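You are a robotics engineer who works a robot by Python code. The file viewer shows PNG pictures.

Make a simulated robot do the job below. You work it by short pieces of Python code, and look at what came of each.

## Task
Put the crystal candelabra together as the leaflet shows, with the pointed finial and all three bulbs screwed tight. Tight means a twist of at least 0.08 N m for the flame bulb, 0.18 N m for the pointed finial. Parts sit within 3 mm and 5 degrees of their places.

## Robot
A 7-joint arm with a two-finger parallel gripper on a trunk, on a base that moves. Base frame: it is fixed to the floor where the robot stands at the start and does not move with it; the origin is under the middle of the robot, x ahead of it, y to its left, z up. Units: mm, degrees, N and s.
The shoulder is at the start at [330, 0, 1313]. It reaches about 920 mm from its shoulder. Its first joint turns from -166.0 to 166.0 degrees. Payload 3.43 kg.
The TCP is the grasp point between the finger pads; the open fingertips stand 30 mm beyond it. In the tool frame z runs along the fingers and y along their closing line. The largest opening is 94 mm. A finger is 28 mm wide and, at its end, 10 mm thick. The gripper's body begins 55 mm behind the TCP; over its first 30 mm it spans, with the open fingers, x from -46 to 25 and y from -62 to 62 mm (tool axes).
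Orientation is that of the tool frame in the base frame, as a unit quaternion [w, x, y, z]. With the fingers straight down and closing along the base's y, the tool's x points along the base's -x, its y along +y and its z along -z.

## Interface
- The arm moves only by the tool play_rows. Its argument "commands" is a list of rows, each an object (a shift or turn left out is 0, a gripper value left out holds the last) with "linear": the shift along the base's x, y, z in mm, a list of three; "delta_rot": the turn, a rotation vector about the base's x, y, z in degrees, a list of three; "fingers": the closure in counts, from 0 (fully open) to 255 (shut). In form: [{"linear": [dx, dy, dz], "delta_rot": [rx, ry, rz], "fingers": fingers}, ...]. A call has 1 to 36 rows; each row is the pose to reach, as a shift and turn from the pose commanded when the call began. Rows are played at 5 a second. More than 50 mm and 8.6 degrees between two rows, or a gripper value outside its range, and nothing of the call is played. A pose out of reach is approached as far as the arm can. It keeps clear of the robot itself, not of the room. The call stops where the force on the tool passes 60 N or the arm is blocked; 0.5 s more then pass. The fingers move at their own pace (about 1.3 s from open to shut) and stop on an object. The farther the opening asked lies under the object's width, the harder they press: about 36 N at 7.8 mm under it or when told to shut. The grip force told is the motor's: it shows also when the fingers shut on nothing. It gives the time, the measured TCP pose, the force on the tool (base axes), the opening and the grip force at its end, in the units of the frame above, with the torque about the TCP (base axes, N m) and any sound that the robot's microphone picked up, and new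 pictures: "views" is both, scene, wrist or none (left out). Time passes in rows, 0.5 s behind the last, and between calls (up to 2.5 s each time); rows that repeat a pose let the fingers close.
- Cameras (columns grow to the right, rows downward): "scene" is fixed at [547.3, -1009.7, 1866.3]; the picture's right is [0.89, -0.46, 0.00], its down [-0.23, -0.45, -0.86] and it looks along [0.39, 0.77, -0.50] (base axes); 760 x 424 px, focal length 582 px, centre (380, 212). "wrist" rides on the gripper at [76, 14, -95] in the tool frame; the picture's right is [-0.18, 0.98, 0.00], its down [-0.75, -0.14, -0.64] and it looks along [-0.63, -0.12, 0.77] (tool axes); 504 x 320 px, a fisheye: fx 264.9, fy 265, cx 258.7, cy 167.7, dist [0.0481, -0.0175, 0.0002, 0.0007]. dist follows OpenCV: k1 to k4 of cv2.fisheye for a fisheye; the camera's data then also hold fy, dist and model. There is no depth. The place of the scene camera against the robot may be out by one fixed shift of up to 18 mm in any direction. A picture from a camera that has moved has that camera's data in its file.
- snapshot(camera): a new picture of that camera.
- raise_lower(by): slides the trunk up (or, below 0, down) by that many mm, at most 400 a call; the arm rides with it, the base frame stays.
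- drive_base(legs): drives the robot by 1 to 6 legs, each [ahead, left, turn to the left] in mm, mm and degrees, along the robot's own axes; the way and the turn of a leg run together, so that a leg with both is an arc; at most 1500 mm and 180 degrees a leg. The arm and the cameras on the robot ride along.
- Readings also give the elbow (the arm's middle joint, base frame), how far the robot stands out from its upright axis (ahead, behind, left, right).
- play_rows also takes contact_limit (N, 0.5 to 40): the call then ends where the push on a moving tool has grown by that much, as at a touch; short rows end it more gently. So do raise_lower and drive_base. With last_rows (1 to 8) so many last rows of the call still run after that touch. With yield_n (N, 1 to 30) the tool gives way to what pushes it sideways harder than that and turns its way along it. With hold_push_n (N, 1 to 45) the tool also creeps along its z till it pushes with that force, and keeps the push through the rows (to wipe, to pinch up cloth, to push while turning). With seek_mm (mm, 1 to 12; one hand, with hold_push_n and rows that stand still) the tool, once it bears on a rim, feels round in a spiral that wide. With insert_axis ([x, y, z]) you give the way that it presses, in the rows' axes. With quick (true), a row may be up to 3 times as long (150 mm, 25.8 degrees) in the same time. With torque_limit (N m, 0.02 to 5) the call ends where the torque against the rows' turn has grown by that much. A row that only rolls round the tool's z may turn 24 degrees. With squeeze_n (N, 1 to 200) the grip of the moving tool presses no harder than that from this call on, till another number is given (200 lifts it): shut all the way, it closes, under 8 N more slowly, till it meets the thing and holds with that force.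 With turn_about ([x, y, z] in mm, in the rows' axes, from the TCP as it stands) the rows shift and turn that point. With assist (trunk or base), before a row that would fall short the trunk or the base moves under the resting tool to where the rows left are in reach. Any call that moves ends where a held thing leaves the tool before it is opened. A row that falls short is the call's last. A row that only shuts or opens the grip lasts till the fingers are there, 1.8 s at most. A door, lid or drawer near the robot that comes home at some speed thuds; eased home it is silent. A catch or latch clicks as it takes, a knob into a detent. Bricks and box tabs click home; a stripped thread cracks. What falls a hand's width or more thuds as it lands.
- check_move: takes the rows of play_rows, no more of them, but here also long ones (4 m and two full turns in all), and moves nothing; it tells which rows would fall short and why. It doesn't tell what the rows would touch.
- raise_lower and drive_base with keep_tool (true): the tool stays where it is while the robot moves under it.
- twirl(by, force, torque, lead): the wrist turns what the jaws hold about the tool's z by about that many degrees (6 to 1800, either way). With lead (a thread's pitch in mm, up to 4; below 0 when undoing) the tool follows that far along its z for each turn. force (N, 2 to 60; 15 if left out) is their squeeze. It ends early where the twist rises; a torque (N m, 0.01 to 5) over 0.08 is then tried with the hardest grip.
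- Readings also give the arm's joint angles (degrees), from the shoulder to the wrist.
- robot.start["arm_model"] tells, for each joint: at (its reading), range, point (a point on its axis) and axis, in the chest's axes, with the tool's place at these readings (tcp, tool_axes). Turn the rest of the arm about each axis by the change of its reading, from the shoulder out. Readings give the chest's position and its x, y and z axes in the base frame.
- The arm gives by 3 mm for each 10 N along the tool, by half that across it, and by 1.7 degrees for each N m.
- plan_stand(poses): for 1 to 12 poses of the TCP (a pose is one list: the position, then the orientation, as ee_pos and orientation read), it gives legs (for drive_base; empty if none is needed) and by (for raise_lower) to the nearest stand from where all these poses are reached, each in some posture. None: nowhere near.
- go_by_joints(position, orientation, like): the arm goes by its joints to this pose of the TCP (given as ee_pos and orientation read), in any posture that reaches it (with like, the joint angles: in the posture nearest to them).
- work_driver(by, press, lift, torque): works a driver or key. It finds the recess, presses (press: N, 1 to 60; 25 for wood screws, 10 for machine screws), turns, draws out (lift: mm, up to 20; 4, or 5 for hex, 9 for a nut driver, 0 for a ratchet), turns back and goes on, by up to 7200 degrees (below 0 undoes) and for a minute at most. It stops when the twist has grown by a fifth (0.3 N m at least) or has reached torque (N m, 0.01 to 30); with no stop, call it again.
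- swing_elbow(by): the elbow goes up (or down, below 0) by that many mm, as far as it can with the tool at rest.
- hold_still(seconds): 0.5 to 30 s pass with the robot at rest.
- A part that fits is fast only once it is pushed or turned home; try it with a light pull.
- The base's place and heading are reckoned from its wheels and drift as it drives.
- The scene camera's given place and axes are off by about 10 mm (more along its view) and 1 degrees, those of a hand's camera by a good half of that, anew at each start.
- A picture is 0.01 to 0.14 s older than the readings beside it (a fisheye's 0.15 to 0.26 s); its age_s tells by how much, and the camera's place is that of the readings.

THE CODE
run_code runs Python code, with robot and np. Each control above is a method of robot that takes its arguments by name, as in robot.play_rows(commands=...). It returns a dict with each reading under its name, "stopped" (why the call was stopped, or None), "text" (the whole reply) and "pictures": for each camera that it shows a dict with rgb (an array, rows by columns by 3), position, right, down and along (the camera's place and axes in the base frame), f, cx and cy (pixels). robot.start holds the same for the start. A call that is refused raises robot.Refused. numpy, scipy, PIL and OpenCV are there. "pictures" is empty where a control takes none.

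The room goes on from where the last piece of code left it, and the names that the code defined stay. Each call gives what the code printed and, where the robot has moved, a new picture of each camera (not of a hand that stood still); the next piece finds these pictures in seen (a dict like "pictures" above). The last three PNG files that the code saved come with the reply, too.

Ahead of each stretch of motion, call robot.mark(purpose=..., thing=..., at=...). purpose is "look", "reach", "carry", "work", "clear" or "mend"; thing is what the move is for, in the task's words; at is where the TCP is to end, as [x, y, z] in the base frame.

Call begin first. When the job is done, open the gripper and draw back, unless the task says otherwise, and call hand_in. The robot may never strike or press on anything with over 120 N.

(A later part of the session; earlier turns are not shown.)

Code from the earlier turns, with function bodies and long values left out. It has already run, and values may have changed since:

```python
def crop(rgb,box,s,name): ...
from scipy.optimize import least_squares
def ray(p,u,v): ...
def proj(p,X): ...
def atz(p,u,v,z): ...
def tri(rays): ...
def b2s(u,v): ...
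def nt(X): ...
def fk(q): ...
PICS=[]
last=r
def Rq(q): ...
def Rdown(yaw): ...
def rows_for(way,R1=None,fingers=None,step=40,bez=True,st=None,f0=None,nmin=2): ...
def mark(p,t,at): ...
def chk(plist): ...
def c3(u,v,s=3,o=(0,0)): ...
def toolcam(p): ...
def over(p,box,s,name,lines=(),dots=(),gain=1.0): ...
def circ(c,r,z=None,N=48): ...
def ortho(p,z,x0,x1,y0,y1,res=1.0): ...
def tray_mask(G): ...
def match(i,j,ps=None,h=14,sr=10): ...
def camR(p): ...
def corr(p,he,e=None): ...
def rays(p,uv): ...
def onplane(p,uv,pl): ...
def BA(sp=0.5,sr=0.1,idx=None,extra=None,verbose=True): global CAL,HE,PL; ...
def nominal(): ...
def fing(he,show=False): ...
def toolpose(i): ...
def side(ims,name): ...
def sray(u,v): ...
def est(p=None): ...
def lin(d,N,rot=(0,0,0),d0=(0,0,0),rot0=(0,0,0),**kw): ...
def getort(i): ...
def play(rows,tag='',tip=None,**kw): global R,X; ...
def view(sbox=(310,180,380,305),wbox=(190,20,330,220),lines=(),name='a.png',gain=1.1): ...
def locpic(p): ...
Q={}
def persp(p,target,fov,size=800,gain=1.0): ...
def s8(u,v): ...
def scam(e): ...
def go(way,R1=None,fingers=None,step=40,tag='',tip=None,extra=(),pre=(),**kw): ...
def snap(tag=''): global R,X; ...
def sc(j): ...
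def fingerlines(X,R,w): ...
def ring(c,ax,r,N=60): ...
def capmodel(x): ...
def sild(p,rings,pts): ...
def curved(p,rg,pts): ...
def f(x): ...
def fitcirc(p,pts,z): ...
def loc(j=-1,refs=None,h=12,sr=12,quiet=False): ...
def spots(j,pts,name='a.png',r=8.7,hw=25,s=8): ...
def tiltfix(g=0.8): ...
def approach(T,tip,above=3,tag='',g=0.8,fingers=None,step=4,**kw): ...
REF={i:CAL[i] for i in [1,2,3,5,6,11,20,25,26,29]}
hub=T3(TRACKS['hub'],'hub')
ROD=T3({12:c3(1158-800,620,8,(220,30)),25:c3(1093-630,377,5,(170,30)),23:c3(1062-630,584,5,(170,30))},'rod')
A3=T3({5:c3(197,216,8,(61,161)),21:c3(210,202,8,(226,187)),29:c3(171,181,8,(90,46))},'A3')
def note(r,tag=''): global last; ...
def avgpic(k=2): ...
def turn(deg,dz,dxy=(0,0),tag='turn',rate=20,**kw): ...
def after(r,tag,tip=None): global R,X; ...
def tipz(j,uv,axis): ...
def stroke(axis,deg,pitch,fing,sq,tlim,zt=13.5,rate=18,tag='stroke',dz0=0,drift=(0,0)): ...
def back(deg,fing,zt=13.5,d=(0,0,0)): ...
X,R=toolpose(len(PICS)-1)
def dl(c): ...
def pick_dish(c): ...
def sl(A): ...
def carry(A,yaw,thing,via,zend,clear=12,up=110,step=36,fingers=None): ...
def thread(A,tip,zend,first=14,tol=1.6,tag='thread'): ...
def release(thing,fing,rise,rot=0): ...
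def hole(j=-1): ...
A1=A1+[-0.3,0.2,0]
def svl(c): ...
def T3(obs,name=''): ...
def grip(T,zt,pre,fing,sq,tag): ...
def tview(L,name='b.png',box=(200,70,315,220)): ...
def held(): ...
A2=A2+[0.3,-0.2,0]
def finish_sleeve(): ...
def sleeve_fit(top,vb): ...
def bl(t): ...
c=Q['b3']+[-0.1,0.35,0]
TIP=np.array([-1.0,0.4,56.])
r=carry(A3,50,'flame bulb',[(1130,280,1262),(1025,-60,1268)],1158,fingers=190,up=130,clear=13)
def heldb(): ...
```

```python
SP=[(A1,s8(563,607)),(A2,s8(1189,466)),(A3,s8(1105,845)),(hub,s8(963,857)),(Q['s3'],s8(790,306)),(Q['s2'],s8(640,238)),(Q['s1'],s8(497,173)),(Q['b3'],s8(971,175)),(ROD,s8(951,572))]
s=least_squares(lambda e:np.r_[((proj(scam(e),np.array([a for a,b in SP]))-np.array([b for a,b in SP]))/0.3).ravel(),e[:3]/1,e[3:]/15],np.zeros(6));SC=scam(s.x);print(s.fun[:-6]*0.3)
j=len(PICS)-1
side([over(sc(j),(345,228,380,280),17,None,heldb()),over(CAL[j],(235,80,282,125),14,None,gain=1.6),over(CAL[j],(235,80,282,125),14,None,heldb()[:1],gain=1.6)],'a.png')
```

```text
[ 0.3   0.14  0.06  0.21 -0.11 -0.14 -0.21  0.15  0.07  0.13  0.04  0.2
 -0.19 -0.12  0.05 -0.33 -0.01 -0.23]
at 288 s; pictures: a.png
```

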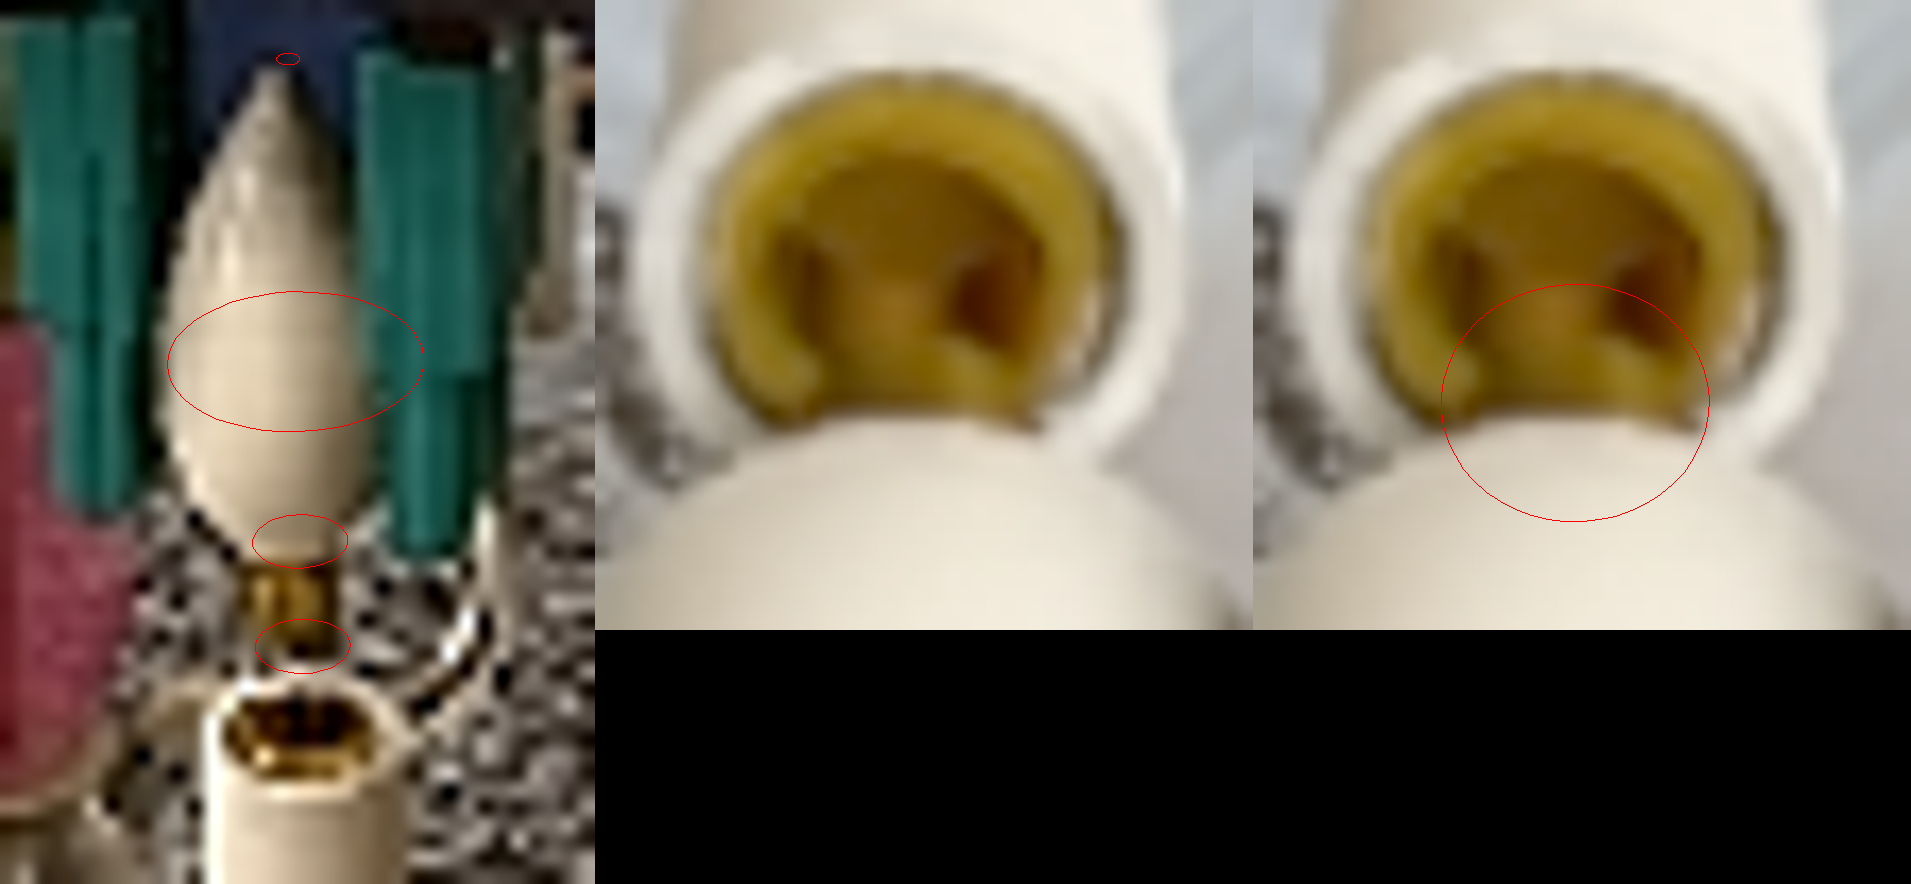

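```python
def enter(A,tip,first=4):
    err=A-(X+R.apply(tip))
    for k in range(3):
        if k and np.linalg.norm(err[:2])<1.7: break
        r,err=approach(A,tip,3 if k==0 else 1.5,'bulb near',g=0.6)
    else: return None
    d1=np.r_[err[:2]*0.8,min(0,err[2]+1)];d2=np.r_[err[:2]*0.8,err[2]-first]
    r=play(lin(d1,2)+lin(d2,int(first/2)+1,d0=d1),'bulb in',tip=tip)
    for k in range(6):
        if r['force'][2]>1.3 or np.linalg.norm(r['force'][:2])>4: break
        e=(A-(X+R.apply(tip)))[:2]*0.4
        r=play(lin(np.r_[e,-2],2),'bulb down',tip=tip)
    return r
r=enter(A3,TIP,5)
view((325,205,405,325),(170,20,350,240),[circ(A3,13.4),circ(A3,13.4,1050)]+heldb(),gain=0.9)
```

```text
-- bulb near | t: 289.2 | ee_pos: [990.9, -81.0, 1180.6] | force: [0.4, -0.9, -0.6] | torque: [0.0, 0.01, -0.01] | gripper_width: 31.1 | finger_force: 6.3 | joint angles: [21.4, 102.0, 91.7, 84.7, -102.6, -87.9, -134.8] | joints allow a turn about the tool's z of: [300.0, -40.0]
loc 100 n 1253 rms 0.16 e [ 0.17 -0.04 -0.11 -1.15  1.66  0.46] TCP [ 990.8   -78.56 1180.46] tilt [-0.    0.21]
tip [ 991.14  -77.33 1124.46]
ERR [ 0.86 -0.77 -4.63] in tool [ 0.05 -1.16  4.63]
-- bulb in | t: 290.4 | ee_pos: [992.1, -80.4, 1171.8] | force: [0.5, -0.2, -0.6] | torque: [0.0, 0.01, -0.03] | gripper_width: 31.1 | finger_force: 7.1 | joint angles: [21.6, 101.2, 92.1, 84.7, -101.9, -87.4, -134.9] | joints allow a turn about the tool's z of: [300.0, -40.0]
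loc 101 n 1261 rms 0.18 e [-0.08 -0.17 -0.06 -0.97  1.03  1.63] TCP [ 991.78  -79.04 1173.08] tilt [0.07 0.18]
tip [ 992.19  -77.84 1117.08]
-- bulb down | t: 290.9 | ee_pos: [991.9, -82.0, 1170.6] | force: [0.1, -0.2, -0.4] | torque: [-0.05, -0.02, -0.01] | gripper_width: 31.1 | finger_force: 6.6 | joint angles: [21.6, 101.1, 92.1, 84.8, -101.8, -87.3, -135.0] | joints allow a turn about the tool's z of: [300.0, -40.0]
loc 102 n 1268 rms 0.18 e [ 0.02 -0.12 -0.14  0.16  1.37  1.32] TCP [ 991.84  -79.54 1171.74] tilt [0.03 0.22]
tip [ 992.2   -78.3  1115.75]
-- bulb down | t: 291.5 | ee_pos: [991.9, -81.1, 1168.9] | force: [2.1, 0.9, 6.3] | torque: [0.04, -0.03, 0.02] | gripper_width: 31.1 | finger_force: 6.4 | joint angles: [21.5, 101.0, 92.2, 84.8, -101.6, -87.2, -135.0] | joints allow a turn about the tool's z of: [300.0, -40.0]
loc 103 n 1249 rms 0.17 e [-0.09 -0.07 -0.08 -1.51  1.53 -0.13] TCP [ 991.55  -79.03 1169.37] tilt [0.01 0.19]
tip [ 991.91  -77.82 1113.37]
at 292 s; pictures: scene, wrist, a.png
```

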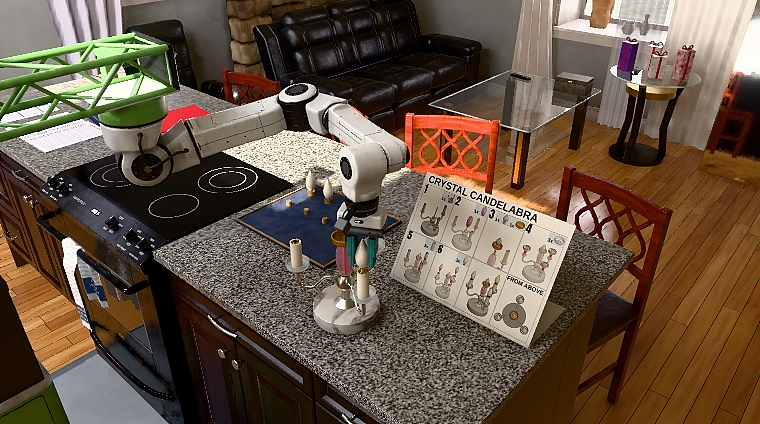

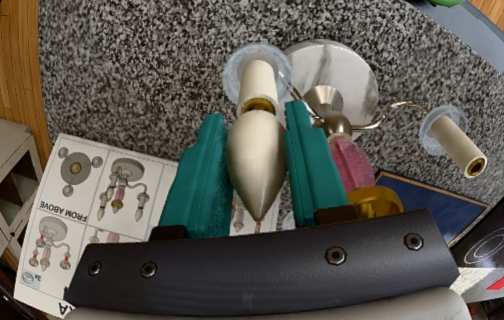

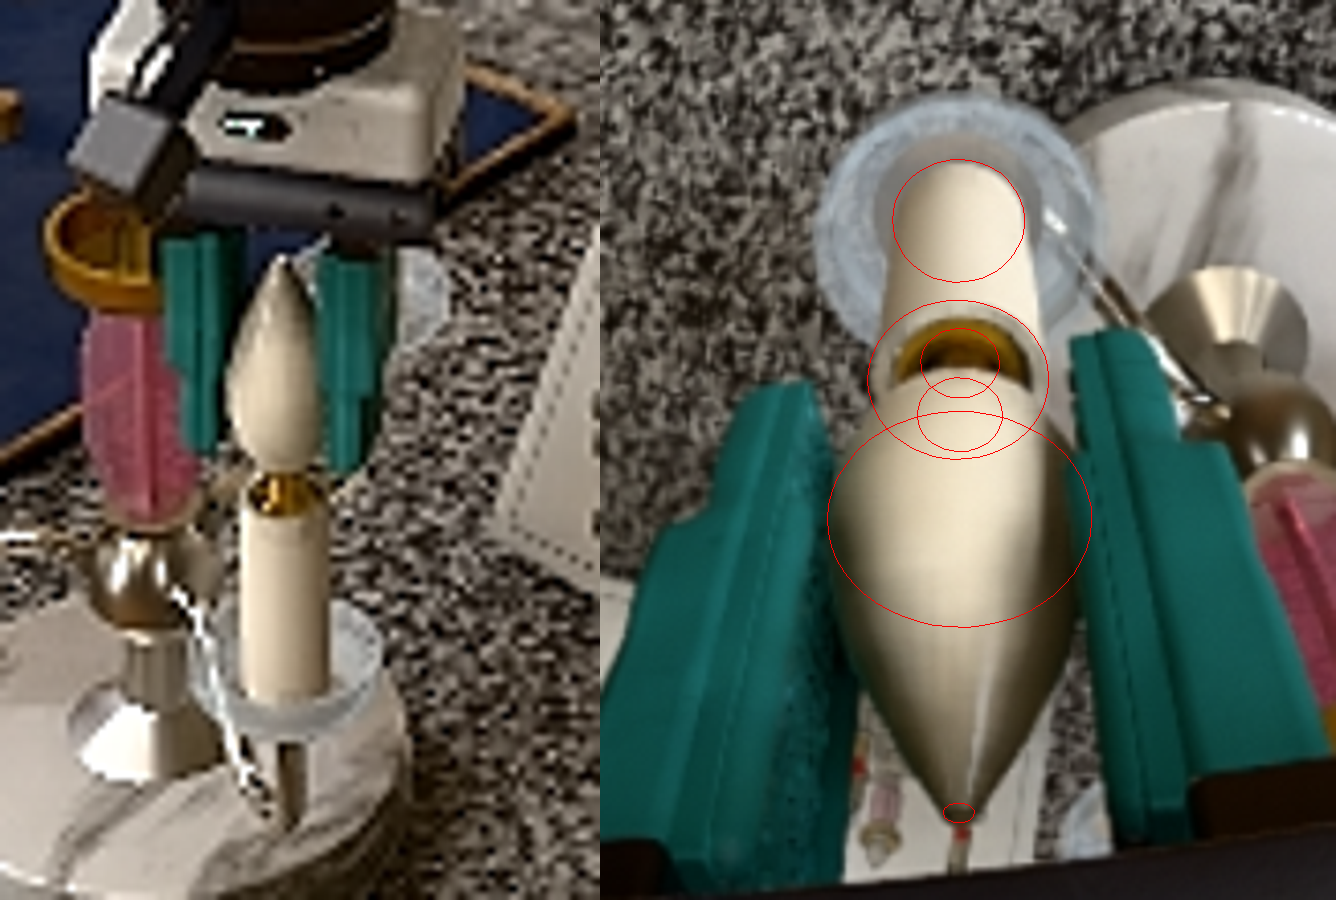

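```python
mark('work','flame bulb',A3+[0,0,42])
def turn(deg,dz,tag='turn',rate=18,**kw):
    N=int(np.ceil(abs(deg)/rate));f=np.array(last['force'][:2])*0.25
    return play(lin((f[0],f[1],-dz),N,(0,0,-deg)),tag,tip=TIP,turn_about=[float(x) for x in R.apply(TIP*[1,1,0])],**kw)
r=turn(135,0.4)
if np.linalg.norm(r['force'][:2])<5 and abs(r['torque'][2])<0.07: r=turn(135,0.9 if r['force'][2]<5 else 0.4)
view((325,205,405,325),(170,20,350,240),[circ(A3,13.4),circ(A3,13.4,1050)]+heldb(),gain=0.9)
```

```text
-- turn | t: 293.6 | ee_pos: [993.2, -77.6, 1168.0] | force: [2.4, -0.1, 3.0] | torque: [0.08, 0.0, 0.0] | gripper_width: 31.4 | finger_force: 6.5 | joint angles: [21.1, 96.6, 87.0, 85.6, -96.4, -91.5, -0.9] | joints allow a turn about the tool's z of: [170.0, -170.0]
loc 104 n 897 rms 0.14 e [ 0.24 -0.03  1.79 -3.53 -0.23  0.4 ] TCP [ 991.97  -77.11 1167.3 ] tilt [0.4  0.14]
tip [ 992.87  -77.92 1111.3 ]
-- turn | t: 295.6 | ee_pos: [993.8, -79.9, 1166.1] | force: [0.2, -0.5, 0.1] | torque: [-0.02, 0.01, 0.0] | gripper_width: 31.3 | finger_force: 6.7 | joint angles: [21.6, 94.0, 84.2, 84.9, -93.8, -94.0, 134.2] | joints allow a turn about the tool's z of: [30.0, -310.0]
loc 105 n 968 rms 0.19 e [ 0.33 -0.31  1.44  0.57  0.57 -0.64] TCP [ 992.71  -79.04 1166.07] tilt [0.34 0.18]
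tip [ 992.01  -78.55 1110.06]
at 296 s; pictures: scene, wrist, a.png
```

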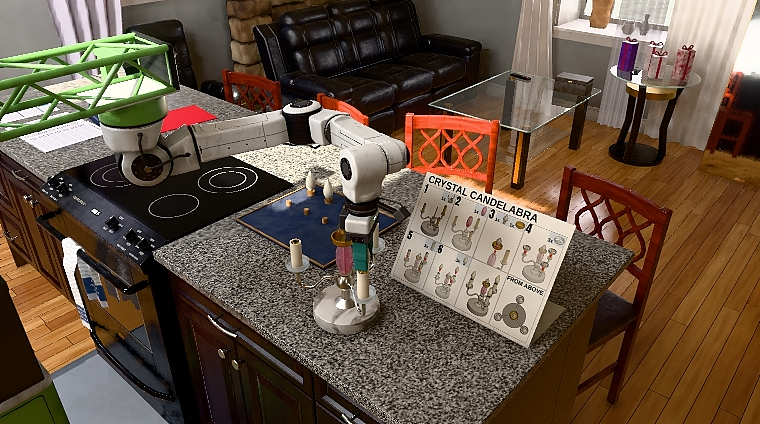

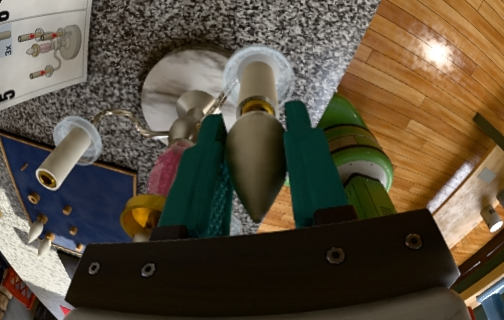

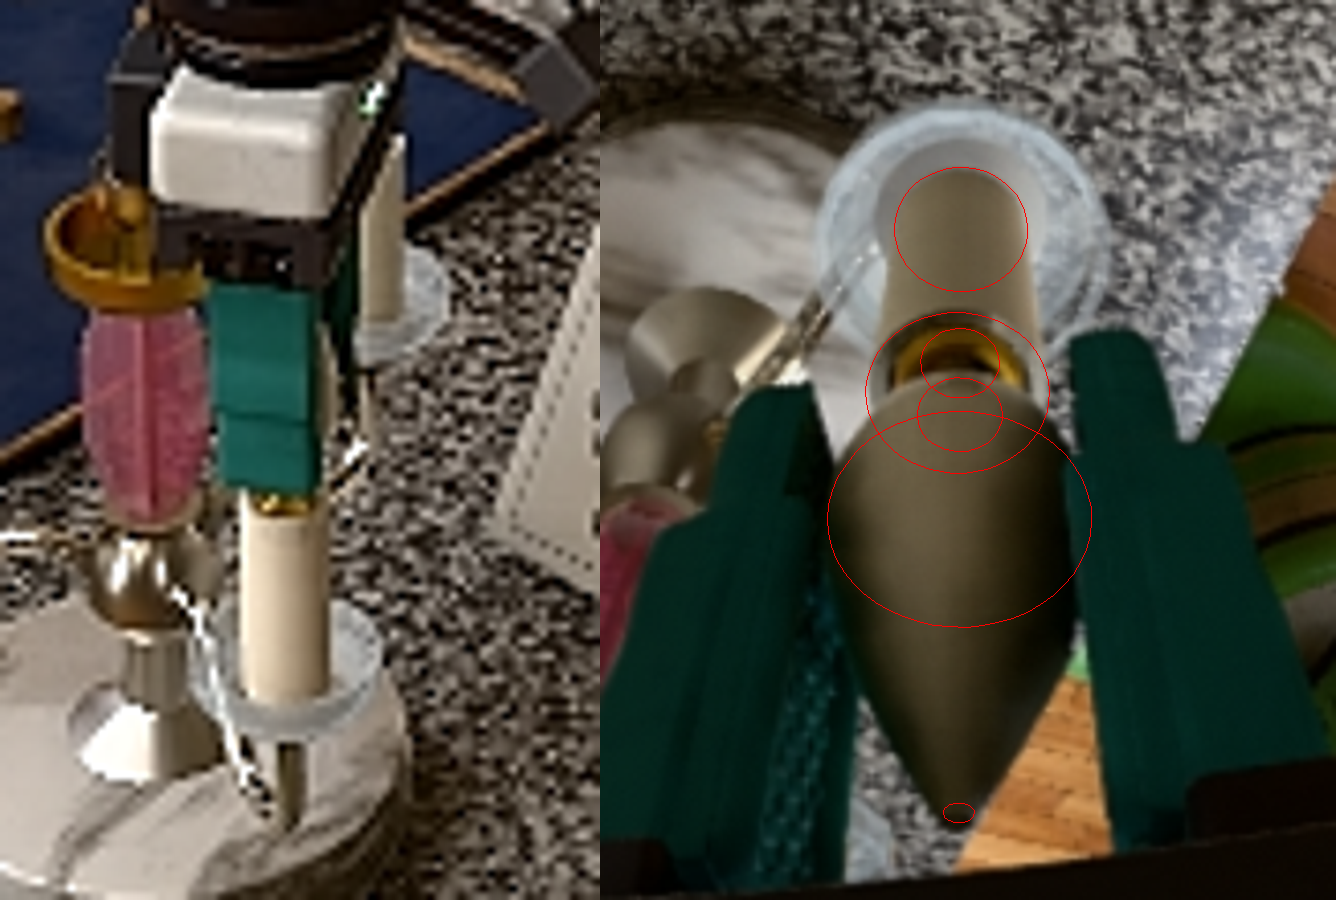

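```python
def yaw(): return np.degrees(np.arctan2(*R.apply([-1,0,0])[1::-1]))
def screw_on(A,nmax,total,tlim=0.07):
    for k in range(nmax):
        r=back(270,142,12);j0=r['joint angles'][6]
        r=stroke(A,270,2.5,190,10,tlim,zt=12,rate=16)
        total+=r['joint angles'][6]-j0;print('TOTAL',total)
        if r['stopped'] or abs(r['torque'][2])>0.06 or np.linalg.norm(r['force'])>6: break
    return r,total
r,total=screw_on(A3,3,270)
view((325,205,405,325),(170,20,350,240),[circ(A3,13.4),circ(A3,13.4,1050)]+heldb(),gain=0.9)
```

```text
-- wind back | t: 299.2 | ee_pos: [995.5, -79.8, 1165.1] | force: [0.3, -0.3, -0.2] | torque: [-0.02, 0.02, -0.01] | gripper_width: 41.4 | finger_force: 0.0 | joint angles: [21.4, 100.3, 91.8, 84.6, -100.9, -87.5, -134.9] | joints allow a turn about the tool's z of: [300.0, -40.0]
loc 106 n 1238 rms 0.16 e [-0.16 -0.02 -0.44 -1.97  2.58 -0.32] TCP [ 993.85  -78.65 1165.28] tilt [-0.   0.1]
tip [ 993.85  -78.63 1153.28]
-- stroke | t: 304.1 | ee_pos: [991.6, -78.8, 1164.0] | force: [-2.3, 2.0, -0.5] | torque: [0.03, -0.01, 0.01] | gripper_width: 31.1 | finger_force: 9.5 | joint angles: [21.5, 94.3, 84.7, 85.1, -94.1, -93.8, 134.2] | joints allow a turn about the tool's z of: [30.0, -310.0]
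loc 107 n 948 rms 0.20 e [ 0.25 -0.2   3.82  2.42  3.98 -1.86] TCP [ 991.44  -78.16 1163.58] tilt [0.33 0.23]
tip [ 991.51  -78.12 1151.58]
TOTAL 539.1
-- wind back | t: 307.8 | ee_pos: [993.0, -79.1, 1163.1] | force: [-0.4, -0.2, 0.1] | torque: [0.0, -0.01, 0.03] | gripper_width: 42.0 | finger_force: 0.0 | joint angles: [21.3, 100.0, 91.9, 85.3, -100.4, -87.3, -135.2] | joints allow a turn about the tool's z of: [300.0, -40.0]
loc 108 n 1245 rms 0.17 e [-0.27  0.03 -1.46 -0.92  2.34  1.49] TCP [ 992.06  -78.21 1163.62] tilt [0.09 0.02]
tip [ 992.08  -78.21 1151.62]
-- stroke | t: 312.9 | ee_pos: [994.3, -78.2, 1161.2] | force: [1.0, -1.0, 0.3] | torque: [-0.08, -0.04, 0.0] | gripper_width: 30.9 | finger_force: 9.1 | joint angles: [21.5, 94.1, 84.9, 85.0, -94.1, -93.7, 134.6] | joints allow a turn about the tool's z of: [30.0, -310.0]
loc 109 n 951 rms 0.19 e [-0.01 -0.43  4.6   1.82  4.7  -0.08] TCP [ 992.02  -78.46 1161.73] tilt [0.36 0.12]
tip [ 992.09  -78.43 1149.73]
TOTAL 808.9
-- wind back | t: 316.2 | ee_pos: [993.0, -79.9, 1163.0] | force: [0.4, -0.4, -0.4] | torque: [0.03, 0.0, 0.0] | gripper_width: 42.1 | finger_force: 0.0 | joint angles: [21.5, 100.0, 92.0, 85.0, -100.5, -87.3, -135.5] | joints allow a turn about the tool's z of: [300.0, -40.0]
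loc 110 n 1224 rms 0.17 e [ 0.04 -0.08 -2.02 -1.06  2.75 -0.82] TCP [ 992.53  -78.23 1162.21] tilt [0.17 0.16]
tip [ 992.57  -78.19 1150.21]
-- stroke | t: 321.6 | ee_pos: [992.9, -79.0, 1160.4] | force: [2.9, -2.4, 0.2] | torque: [-0.02, -0.04, -0.07] | gripper_width: 31.0 | finger_force: 8.8 | joint angles: [21.5, 93.3, 84.0, 85.6, -92.7, -94.2, 124.2] | joints allow a turn about the tool's z of: [40.0, -300.0] | stopped in row 19: the torque grew by the amount asked; the commanded pose is now the measured one
loc 111 n 916 rms 0.19 e [ 0.26 -0.03 -1.34 -3.23 -1.35 -2.15] TCP [ 991.36  -78.17 1160.16] tilt [0.69 0.19]
tip [ 991.51  -78.13 1148.16]
TOTAL 1068.6
at 322 s; pictures: scene, wrist, a.png
```

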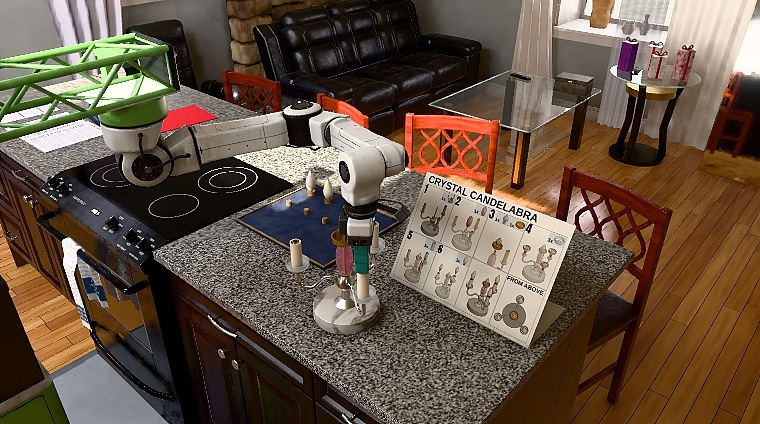

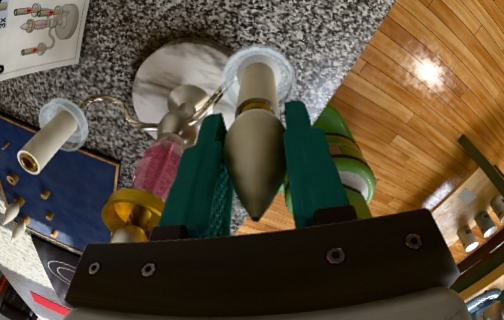

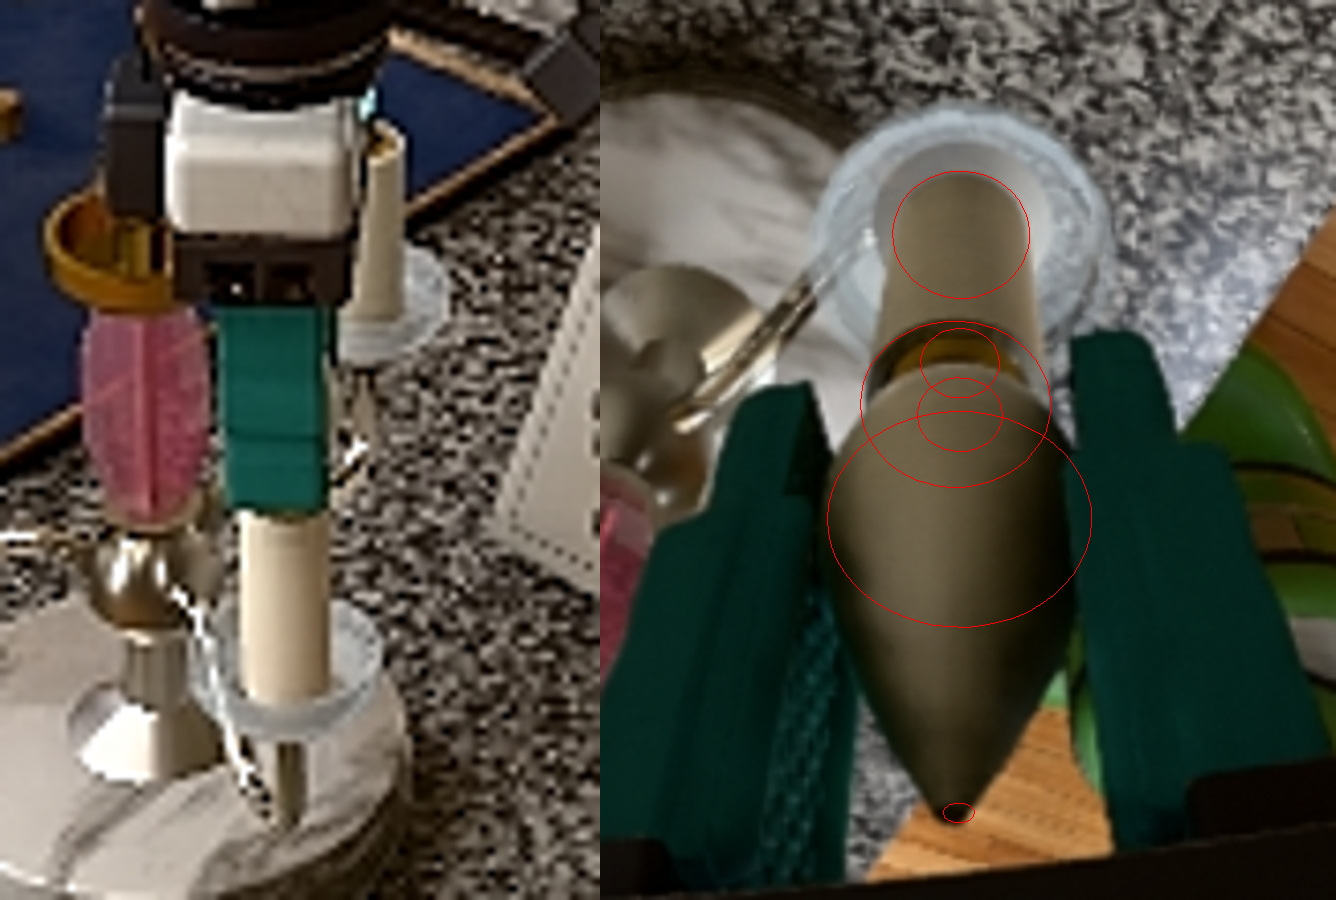

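```python
def tighten(first=8,n=7,step=4,goal=0.125):
    f=np.array(last['force']);d=f*[0.33,0.33,0.3]
    r=note(robot.play_rows(commands=lin(d,1,fingers=200)+lin(d,max(2,int(first/5)),(0,0,-first),d0=d,fingers=200),squeeze_n=16),'firm');T=[r['torque'][2]]
    for k in range(n):
        if T[-1]>=0.165 or (len(T)>1 and np.mean(T[-2:])>=goal and T[-1]>=0.11) or np.linalg.norm(r['force'][:2])>7 or r['joint angles'][6]>160: break
        d=np.array(r['force'])*[0.15,0.15,0]
        r=note(robot.play_rows(commands=lin(d,1,(0,0,-step))),'tighten');T.append(r['torque'][2])
    print('TORQUES',T);after(r,'tight');return T
T=tighten()
view((325,205,405,325),(170,20,350,240),[circ(A3,13.4),circ(A3,13.4,1050)],gain=0.9)
```

```text
-- firm | t: 322.6 | ee_pos: [992.9, -79.0, 1160.4] | force: [2.2, -0.7, 0.4] | torque: [-0.03, 0.03, 0.15] | gripper_width: 30.7 | finger_force: 13.6 | joint angles: [21.4, 94.0, 84.7, 85.6, -93.5, -93.5, 131.9] | joints allow a turn about the tool's z of: [40.0, -300.0]
-- tighten | t: 323.1 | ee_pos: [992.9, -78.9, 1160.4] | force: [2.4, 1.8, 0.0] | torque: [0.07, -0.07, 0.15] | gripper_width: 30.8 | finger_force: 13.9 | joint angles: [21.4, 93.7, 84.4, 85.7, -93.3, -93.6, 135.6] | joints allow a turn about the tool's z of: [30.0, -310.0]
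TORQUES [0.15, 0.15]
-- tight | t: 323.1 | ee_pos: [992.9, -78.9, 1160.4] | force: [2.4, 1.8, 0.0] | torque: [0.07, -0.07, 0.15] | gripper_width: 30.8 | finger_force: 13.9 | joint angles: [21.4, 93.7, 84.4, 85.7, -93.3, -93.6, 135.6] | joints allow a turn about the tool's z of: [30.0, -310.0]
loc 112 n 983 rms 0.19 e [ 0.42 -0.23  1.7   0.77  1.69 -0.75] TCP [ 991.39  -78.11 1160.11] tilt [0.65 0.08]
yaw 139.5
at 323 s; pictures: scene, wrist, a.png
```

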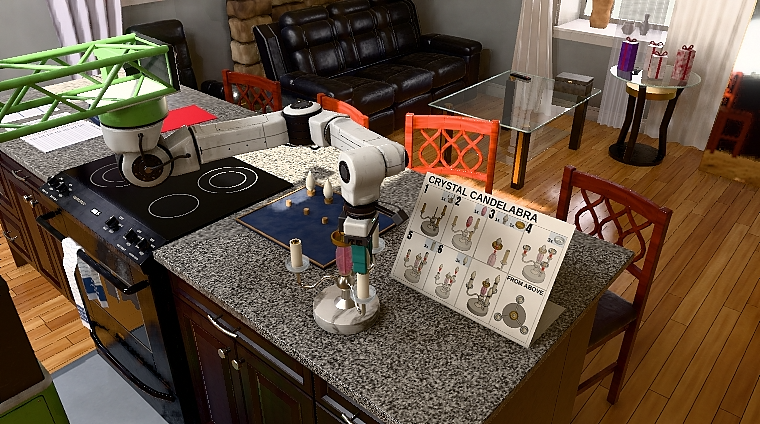

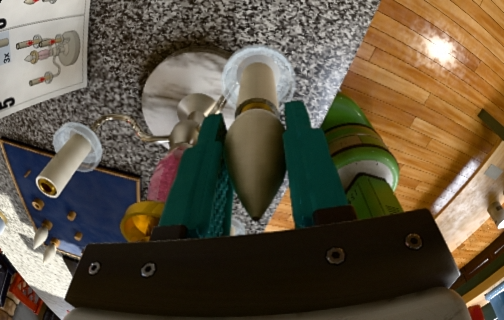

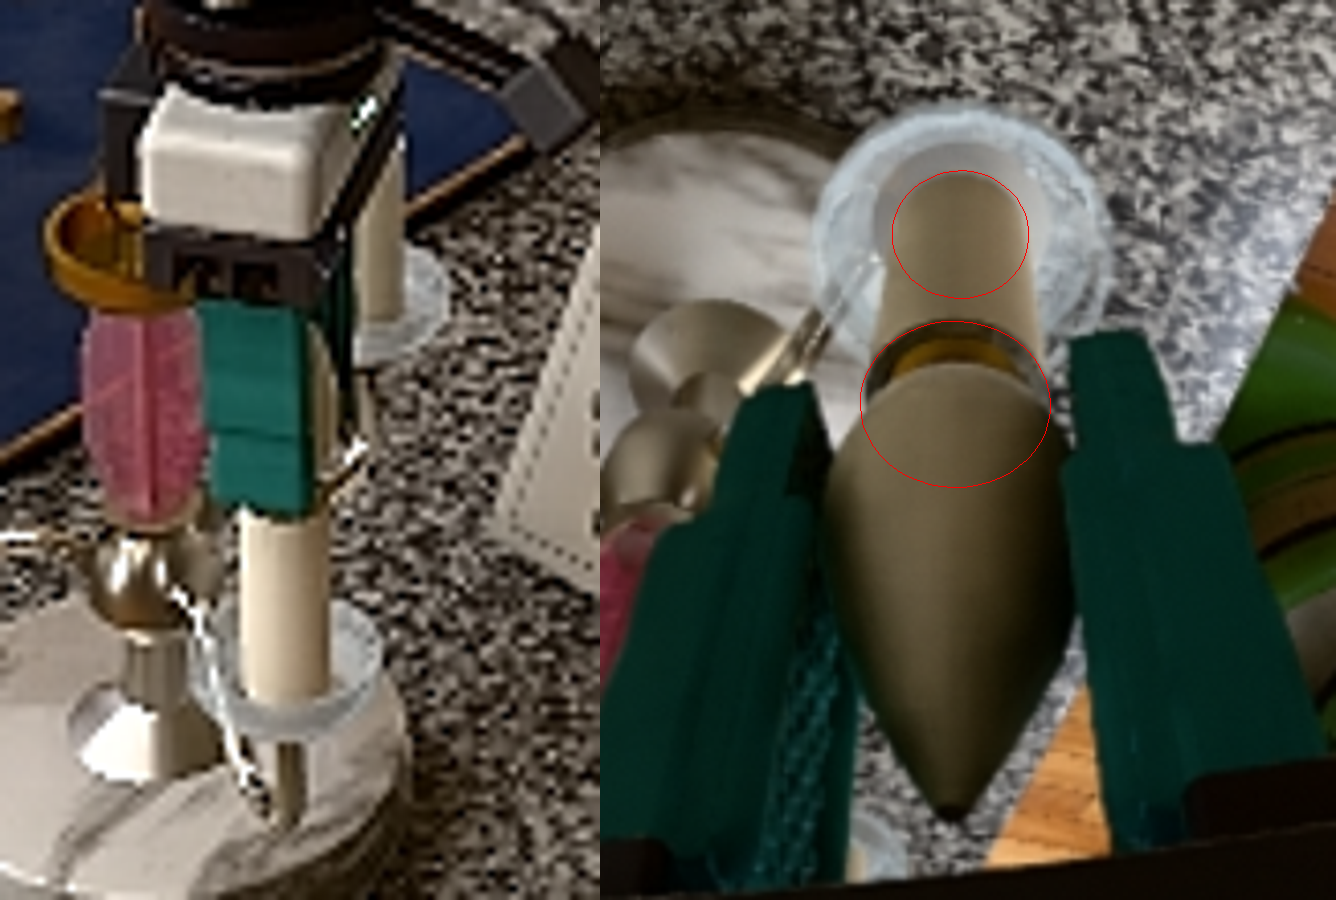

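```python
def release_bulb():
    mark('clear','flame bulb',X+[0,0,80])
    return play([dict(linear=[0,0,0],fingers=135)]+lin((0,0,12),1,(0,0,5),fingers=95)+lin((0,0,82),4,(0,0,38),d0=(0,0,12),rot0=(0,0,5),fingers=95),'bulb clear')
r=release_bulb();print(yaw())
view((325,205,405,325),(170,20,350,200),[circ(A3,13.4),circ(A3,1.4,1190)],gain=1,name='b.png')
c=(Q['b1']+Q['b3'])/2;c[2]=1011.3;print(c,atz(CAL[96],393,92,1011.3),atz(CAL[98],463.5,184,1011.3))
Q['b2']=c
mark('reach','flame bulb',c-[0,0,33])
rot=np.degrees((Rdown(-25)*R.inv()).as_rotvec())[2];print(rot);assert rot>0
r=go([X+[15,70,12],c+[-45,-200,225],c+[0,0,105],c+[0,0,43]],Rdown(-25),fingers=95,step=42,tag='b2 above')
view((290,115,370,215),(170,30,350,210),bl(c),gain=0.9)
```

```text
-- bulb clear | t: 325.2 | ee_pos: [992.8, -78.6, 1244.8] | force: [0.6, -0.5, -1.0] | torque: [-0.03, 0.01, -0.02] | gripper_width: 58.8 | finger_force: 0.0 | joint angles: [22.0, 100.5, 79.5, 82.2, -99.2, -99.7, 99.4] | joints allow a turn about the tool's z of: [70.0, -270.0]
loc 113 n 952 rms 0.19 e [ 0.3  -0.11 -0.54 -1.27 -1.06 -2.01] TCP [ 990.2   -79.17 1242.98] tilt [0.45 0.14]
174.8644304927886
[1175.31  570.17 1011.3 ] [1174.43  570.86 1011.3 ] [1174.55  567.44 1011.3 ]
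160.13367384417714
-- b2 above | t: 331.1 | ee_pos: [1176.3, 570.9, 1057.8] | force: [-0.5, -0.3, 0.5] | torque: [0.0, 0.0, 0.03] | gripper_width: 58.8 | finger_force: 0.1 | joint angles: [-38.6, 84.6, 92.0, 58.7, -87.8, -85.8, 24.8] | joints allow a turn about the tool's z of: [150.0, -190.0]
loc 114 n 150 rms 0.15 e [-0.16  0.   -0.51  0.19  0.    2.23] TCP [1176.64  570.58 1057.84] tilt [-0.08  0.29]
target err [1.33 0.41 3.54]
at 331 s; pictures: scene, wrist, b.png, a.png
```

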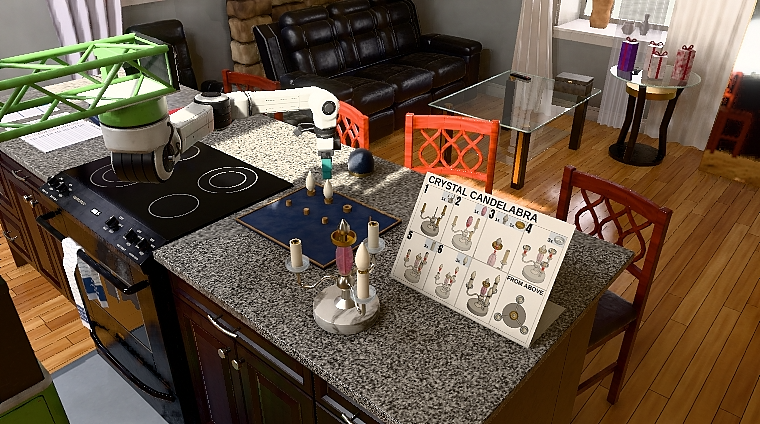

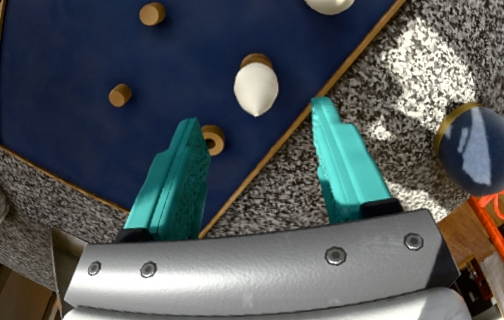

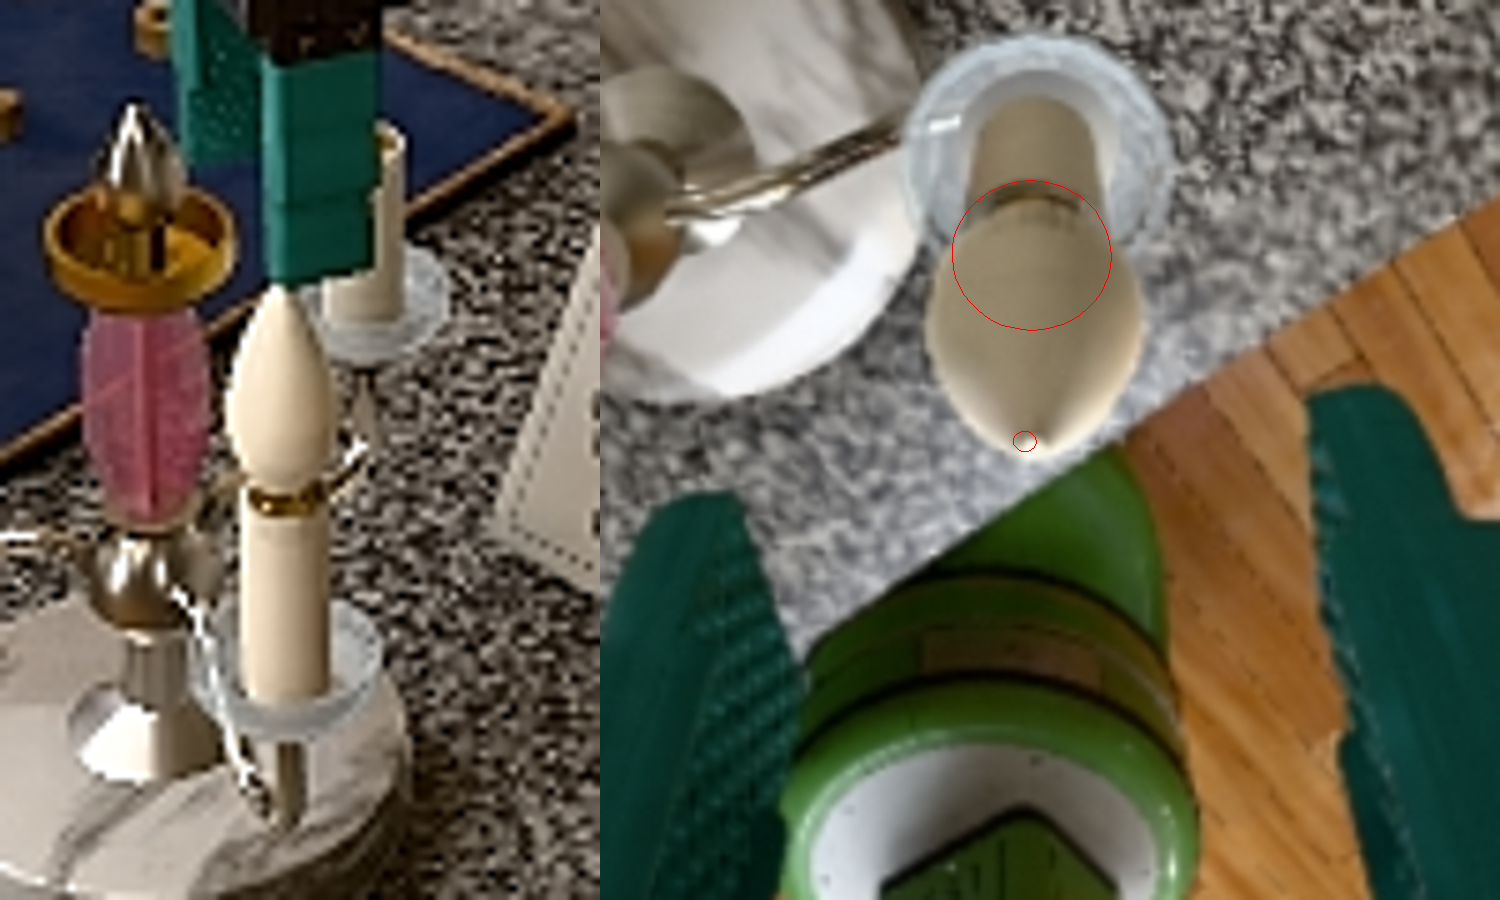

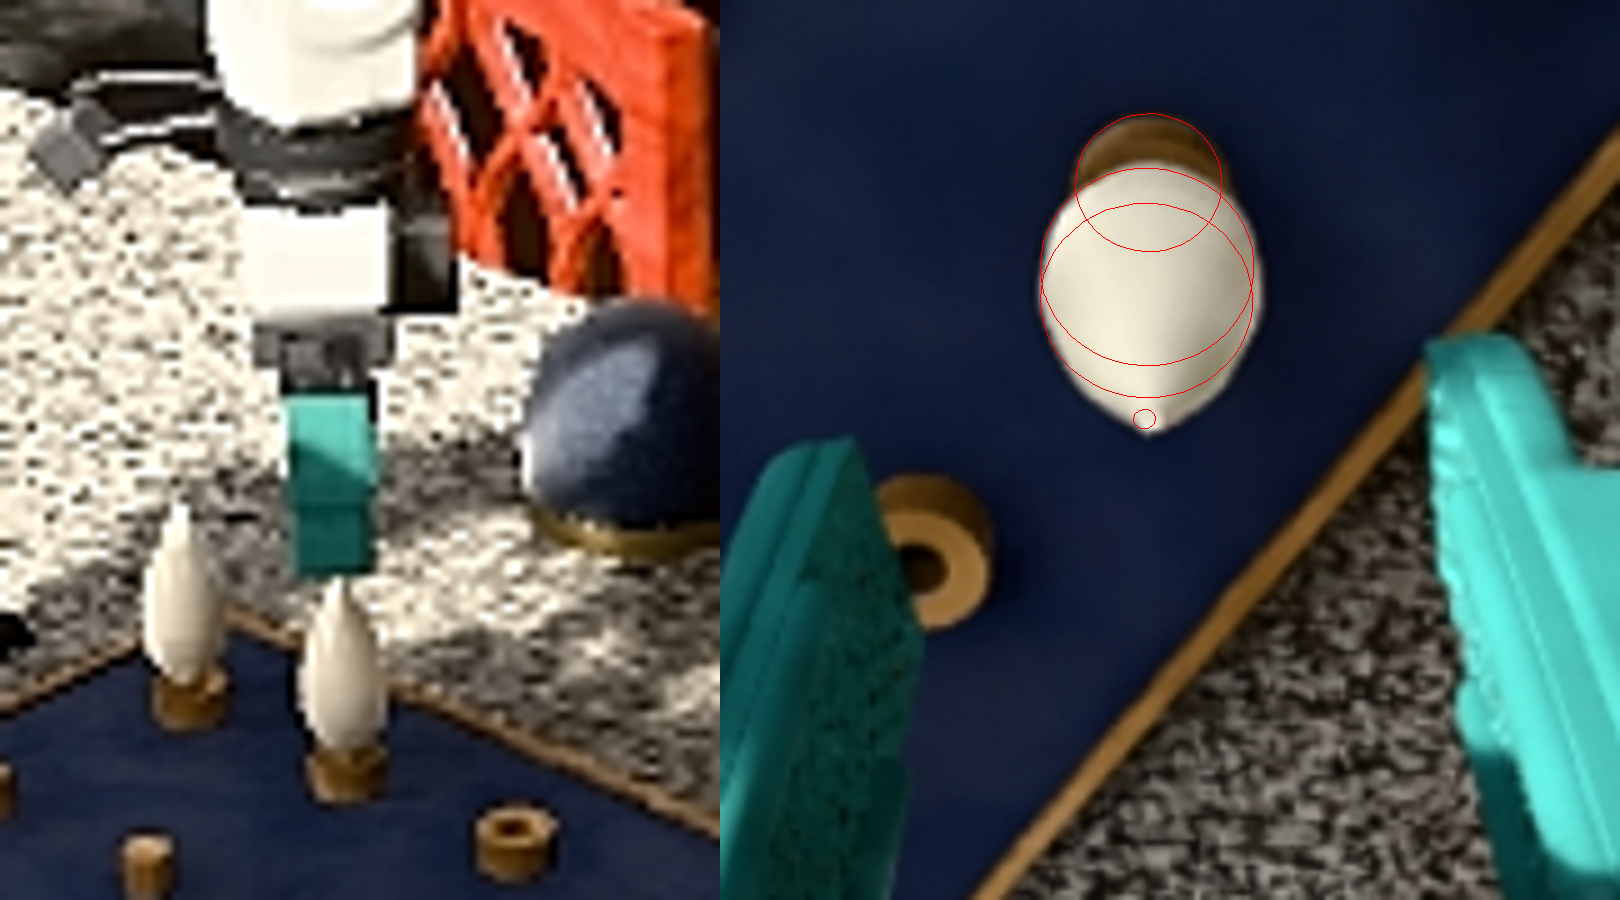

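```python
import inspect
print(X, yaw(), c, TIP)
```

```text
[1176.64  570.58 1057.84] -24.736696874914543 [1175.31  570.17 1011.3 ] [-1.   0.4 56. ]
at 331 s; pictures: none, as the robot has not moved
```

```python
REF[114]=CAL[114]
mark('reach','flame bulb',c-[0,0,33])
r=go([c+[0,0,15],c+[0,0,-28]],Rdown(-25),fingers=110,step=20,tag='bulb2 down')
view((380,150,480,260),(150,20,370,260),bl(c))
```

```text
-- bulb2 down | t: 333.1 | ee_pos: [1176.4, 569.3, 980.1] | force: [0.7, 0.1, -0.4] | torque: [-0.01, -0.01, -0.01] | gripper_width: 54.7 | finger_force: 0.0 | joint angles: [-37.5, 78.5, 94.7, 55.5, -84.9, -79.7, 26.7] | joints allow a turn about the tool's z of: [150.0, -190.0]
loc 115 n 23 rms 0.21 e [-0.06  0.05  0.02 -0.6   0.5   1.37] TCP [1175.63  569.51  981.81] tilt [0.31 0.05]
target err [ 0.32 -0.65 -1.49]
at 333 s; pictures: scene, wrist, a.png
```

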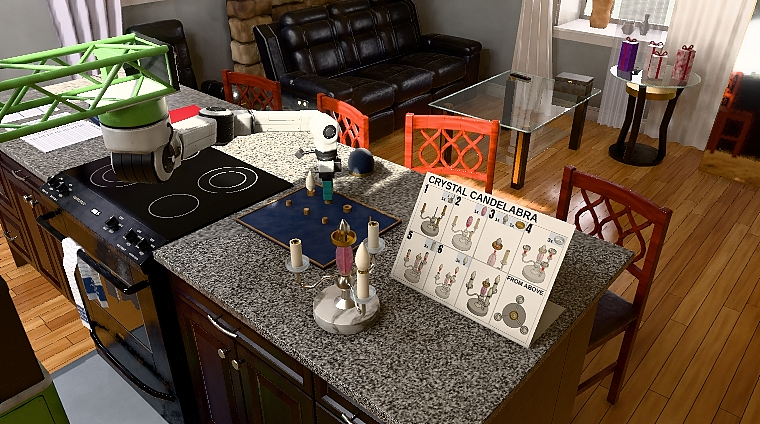

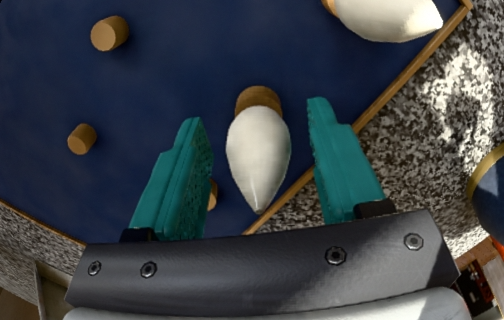

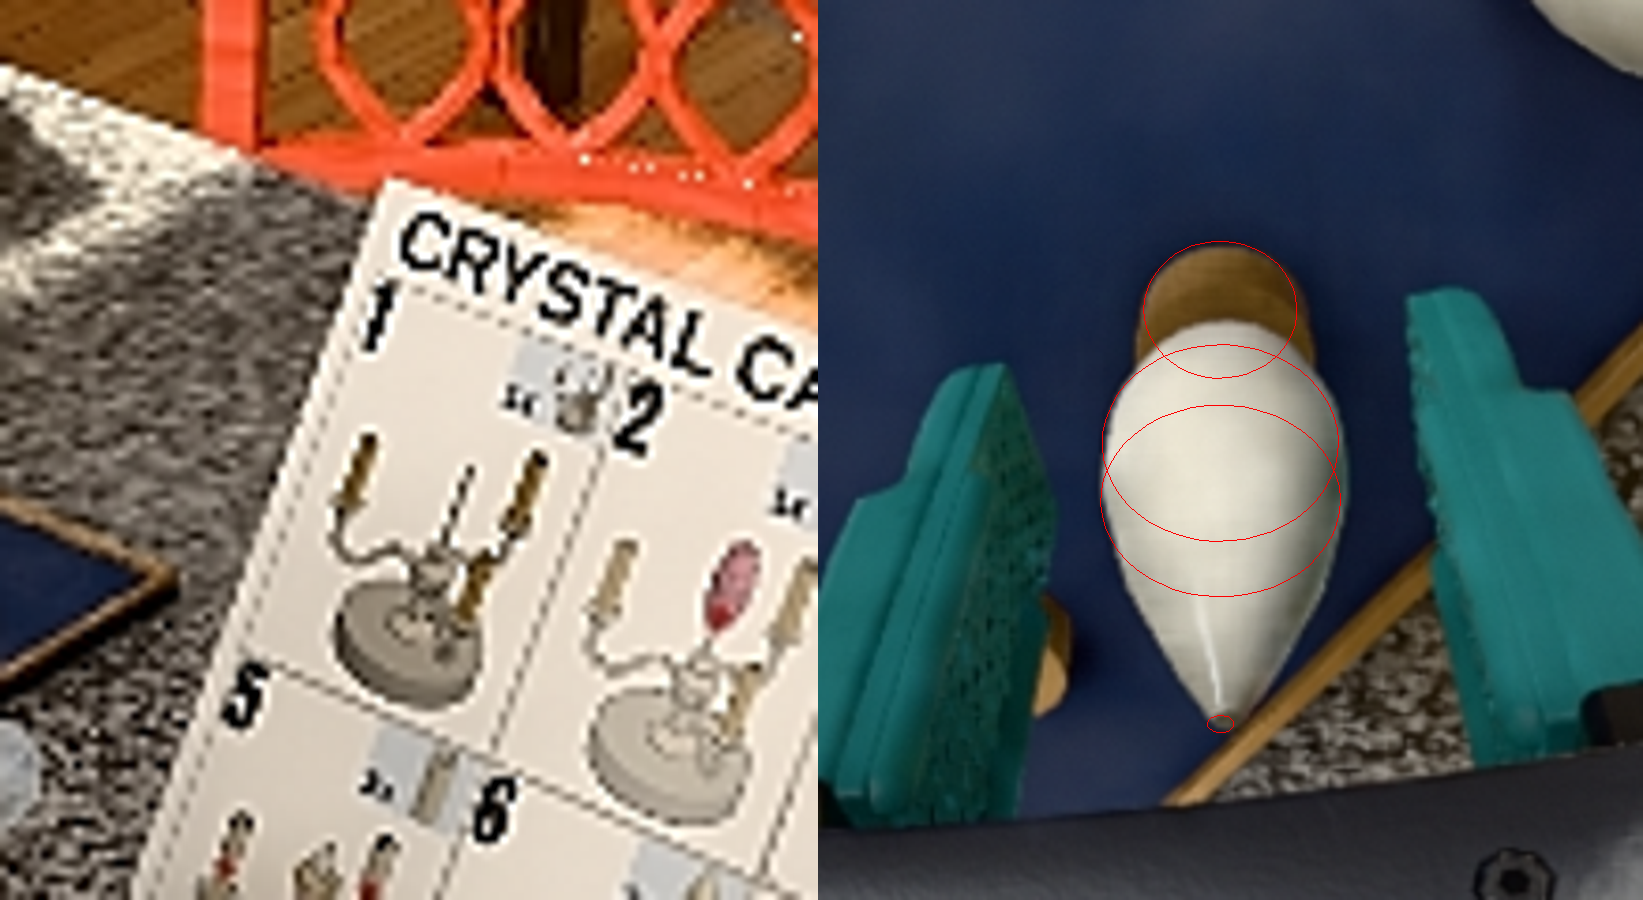

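```python
c=c+[0.3,0.3,0]
r=grip(c-[0,0,46],12,135,182,10,'bulb')
view((290,130,370,230),(170,60,350,240),bl(c)+heldb())
```

```text
ERR [-0.09  0.94 -4.51]
-- bulb grip | t: 335.4 | ee_pos: [1176.4, 568.6, 975.8] | force: [-0.3, 0.9, 1.7] | torque: [0.02, -0.04, -0.02] | gripper_width: 31.0 | finger_force: 9.0 | joint angles: [-37.2, 78.1, 94.7, 55.0, -84.4, -79.6, 26.7] | joints allow a turn about the tool's z of: [150.0, -190.0]
loc 116 n 23 rms 0.25 e [-0.08  0.15 -0.01  0.62  1.31 -0.24] TCP [1177.22  569.53  976.47] tilt [0.04 0.2 ]
tip [1177.23  569.57  964.47]
in tool [ 1.84  0.14 11.18]
at 335 s; pictures: scene, wrist, a.png
```

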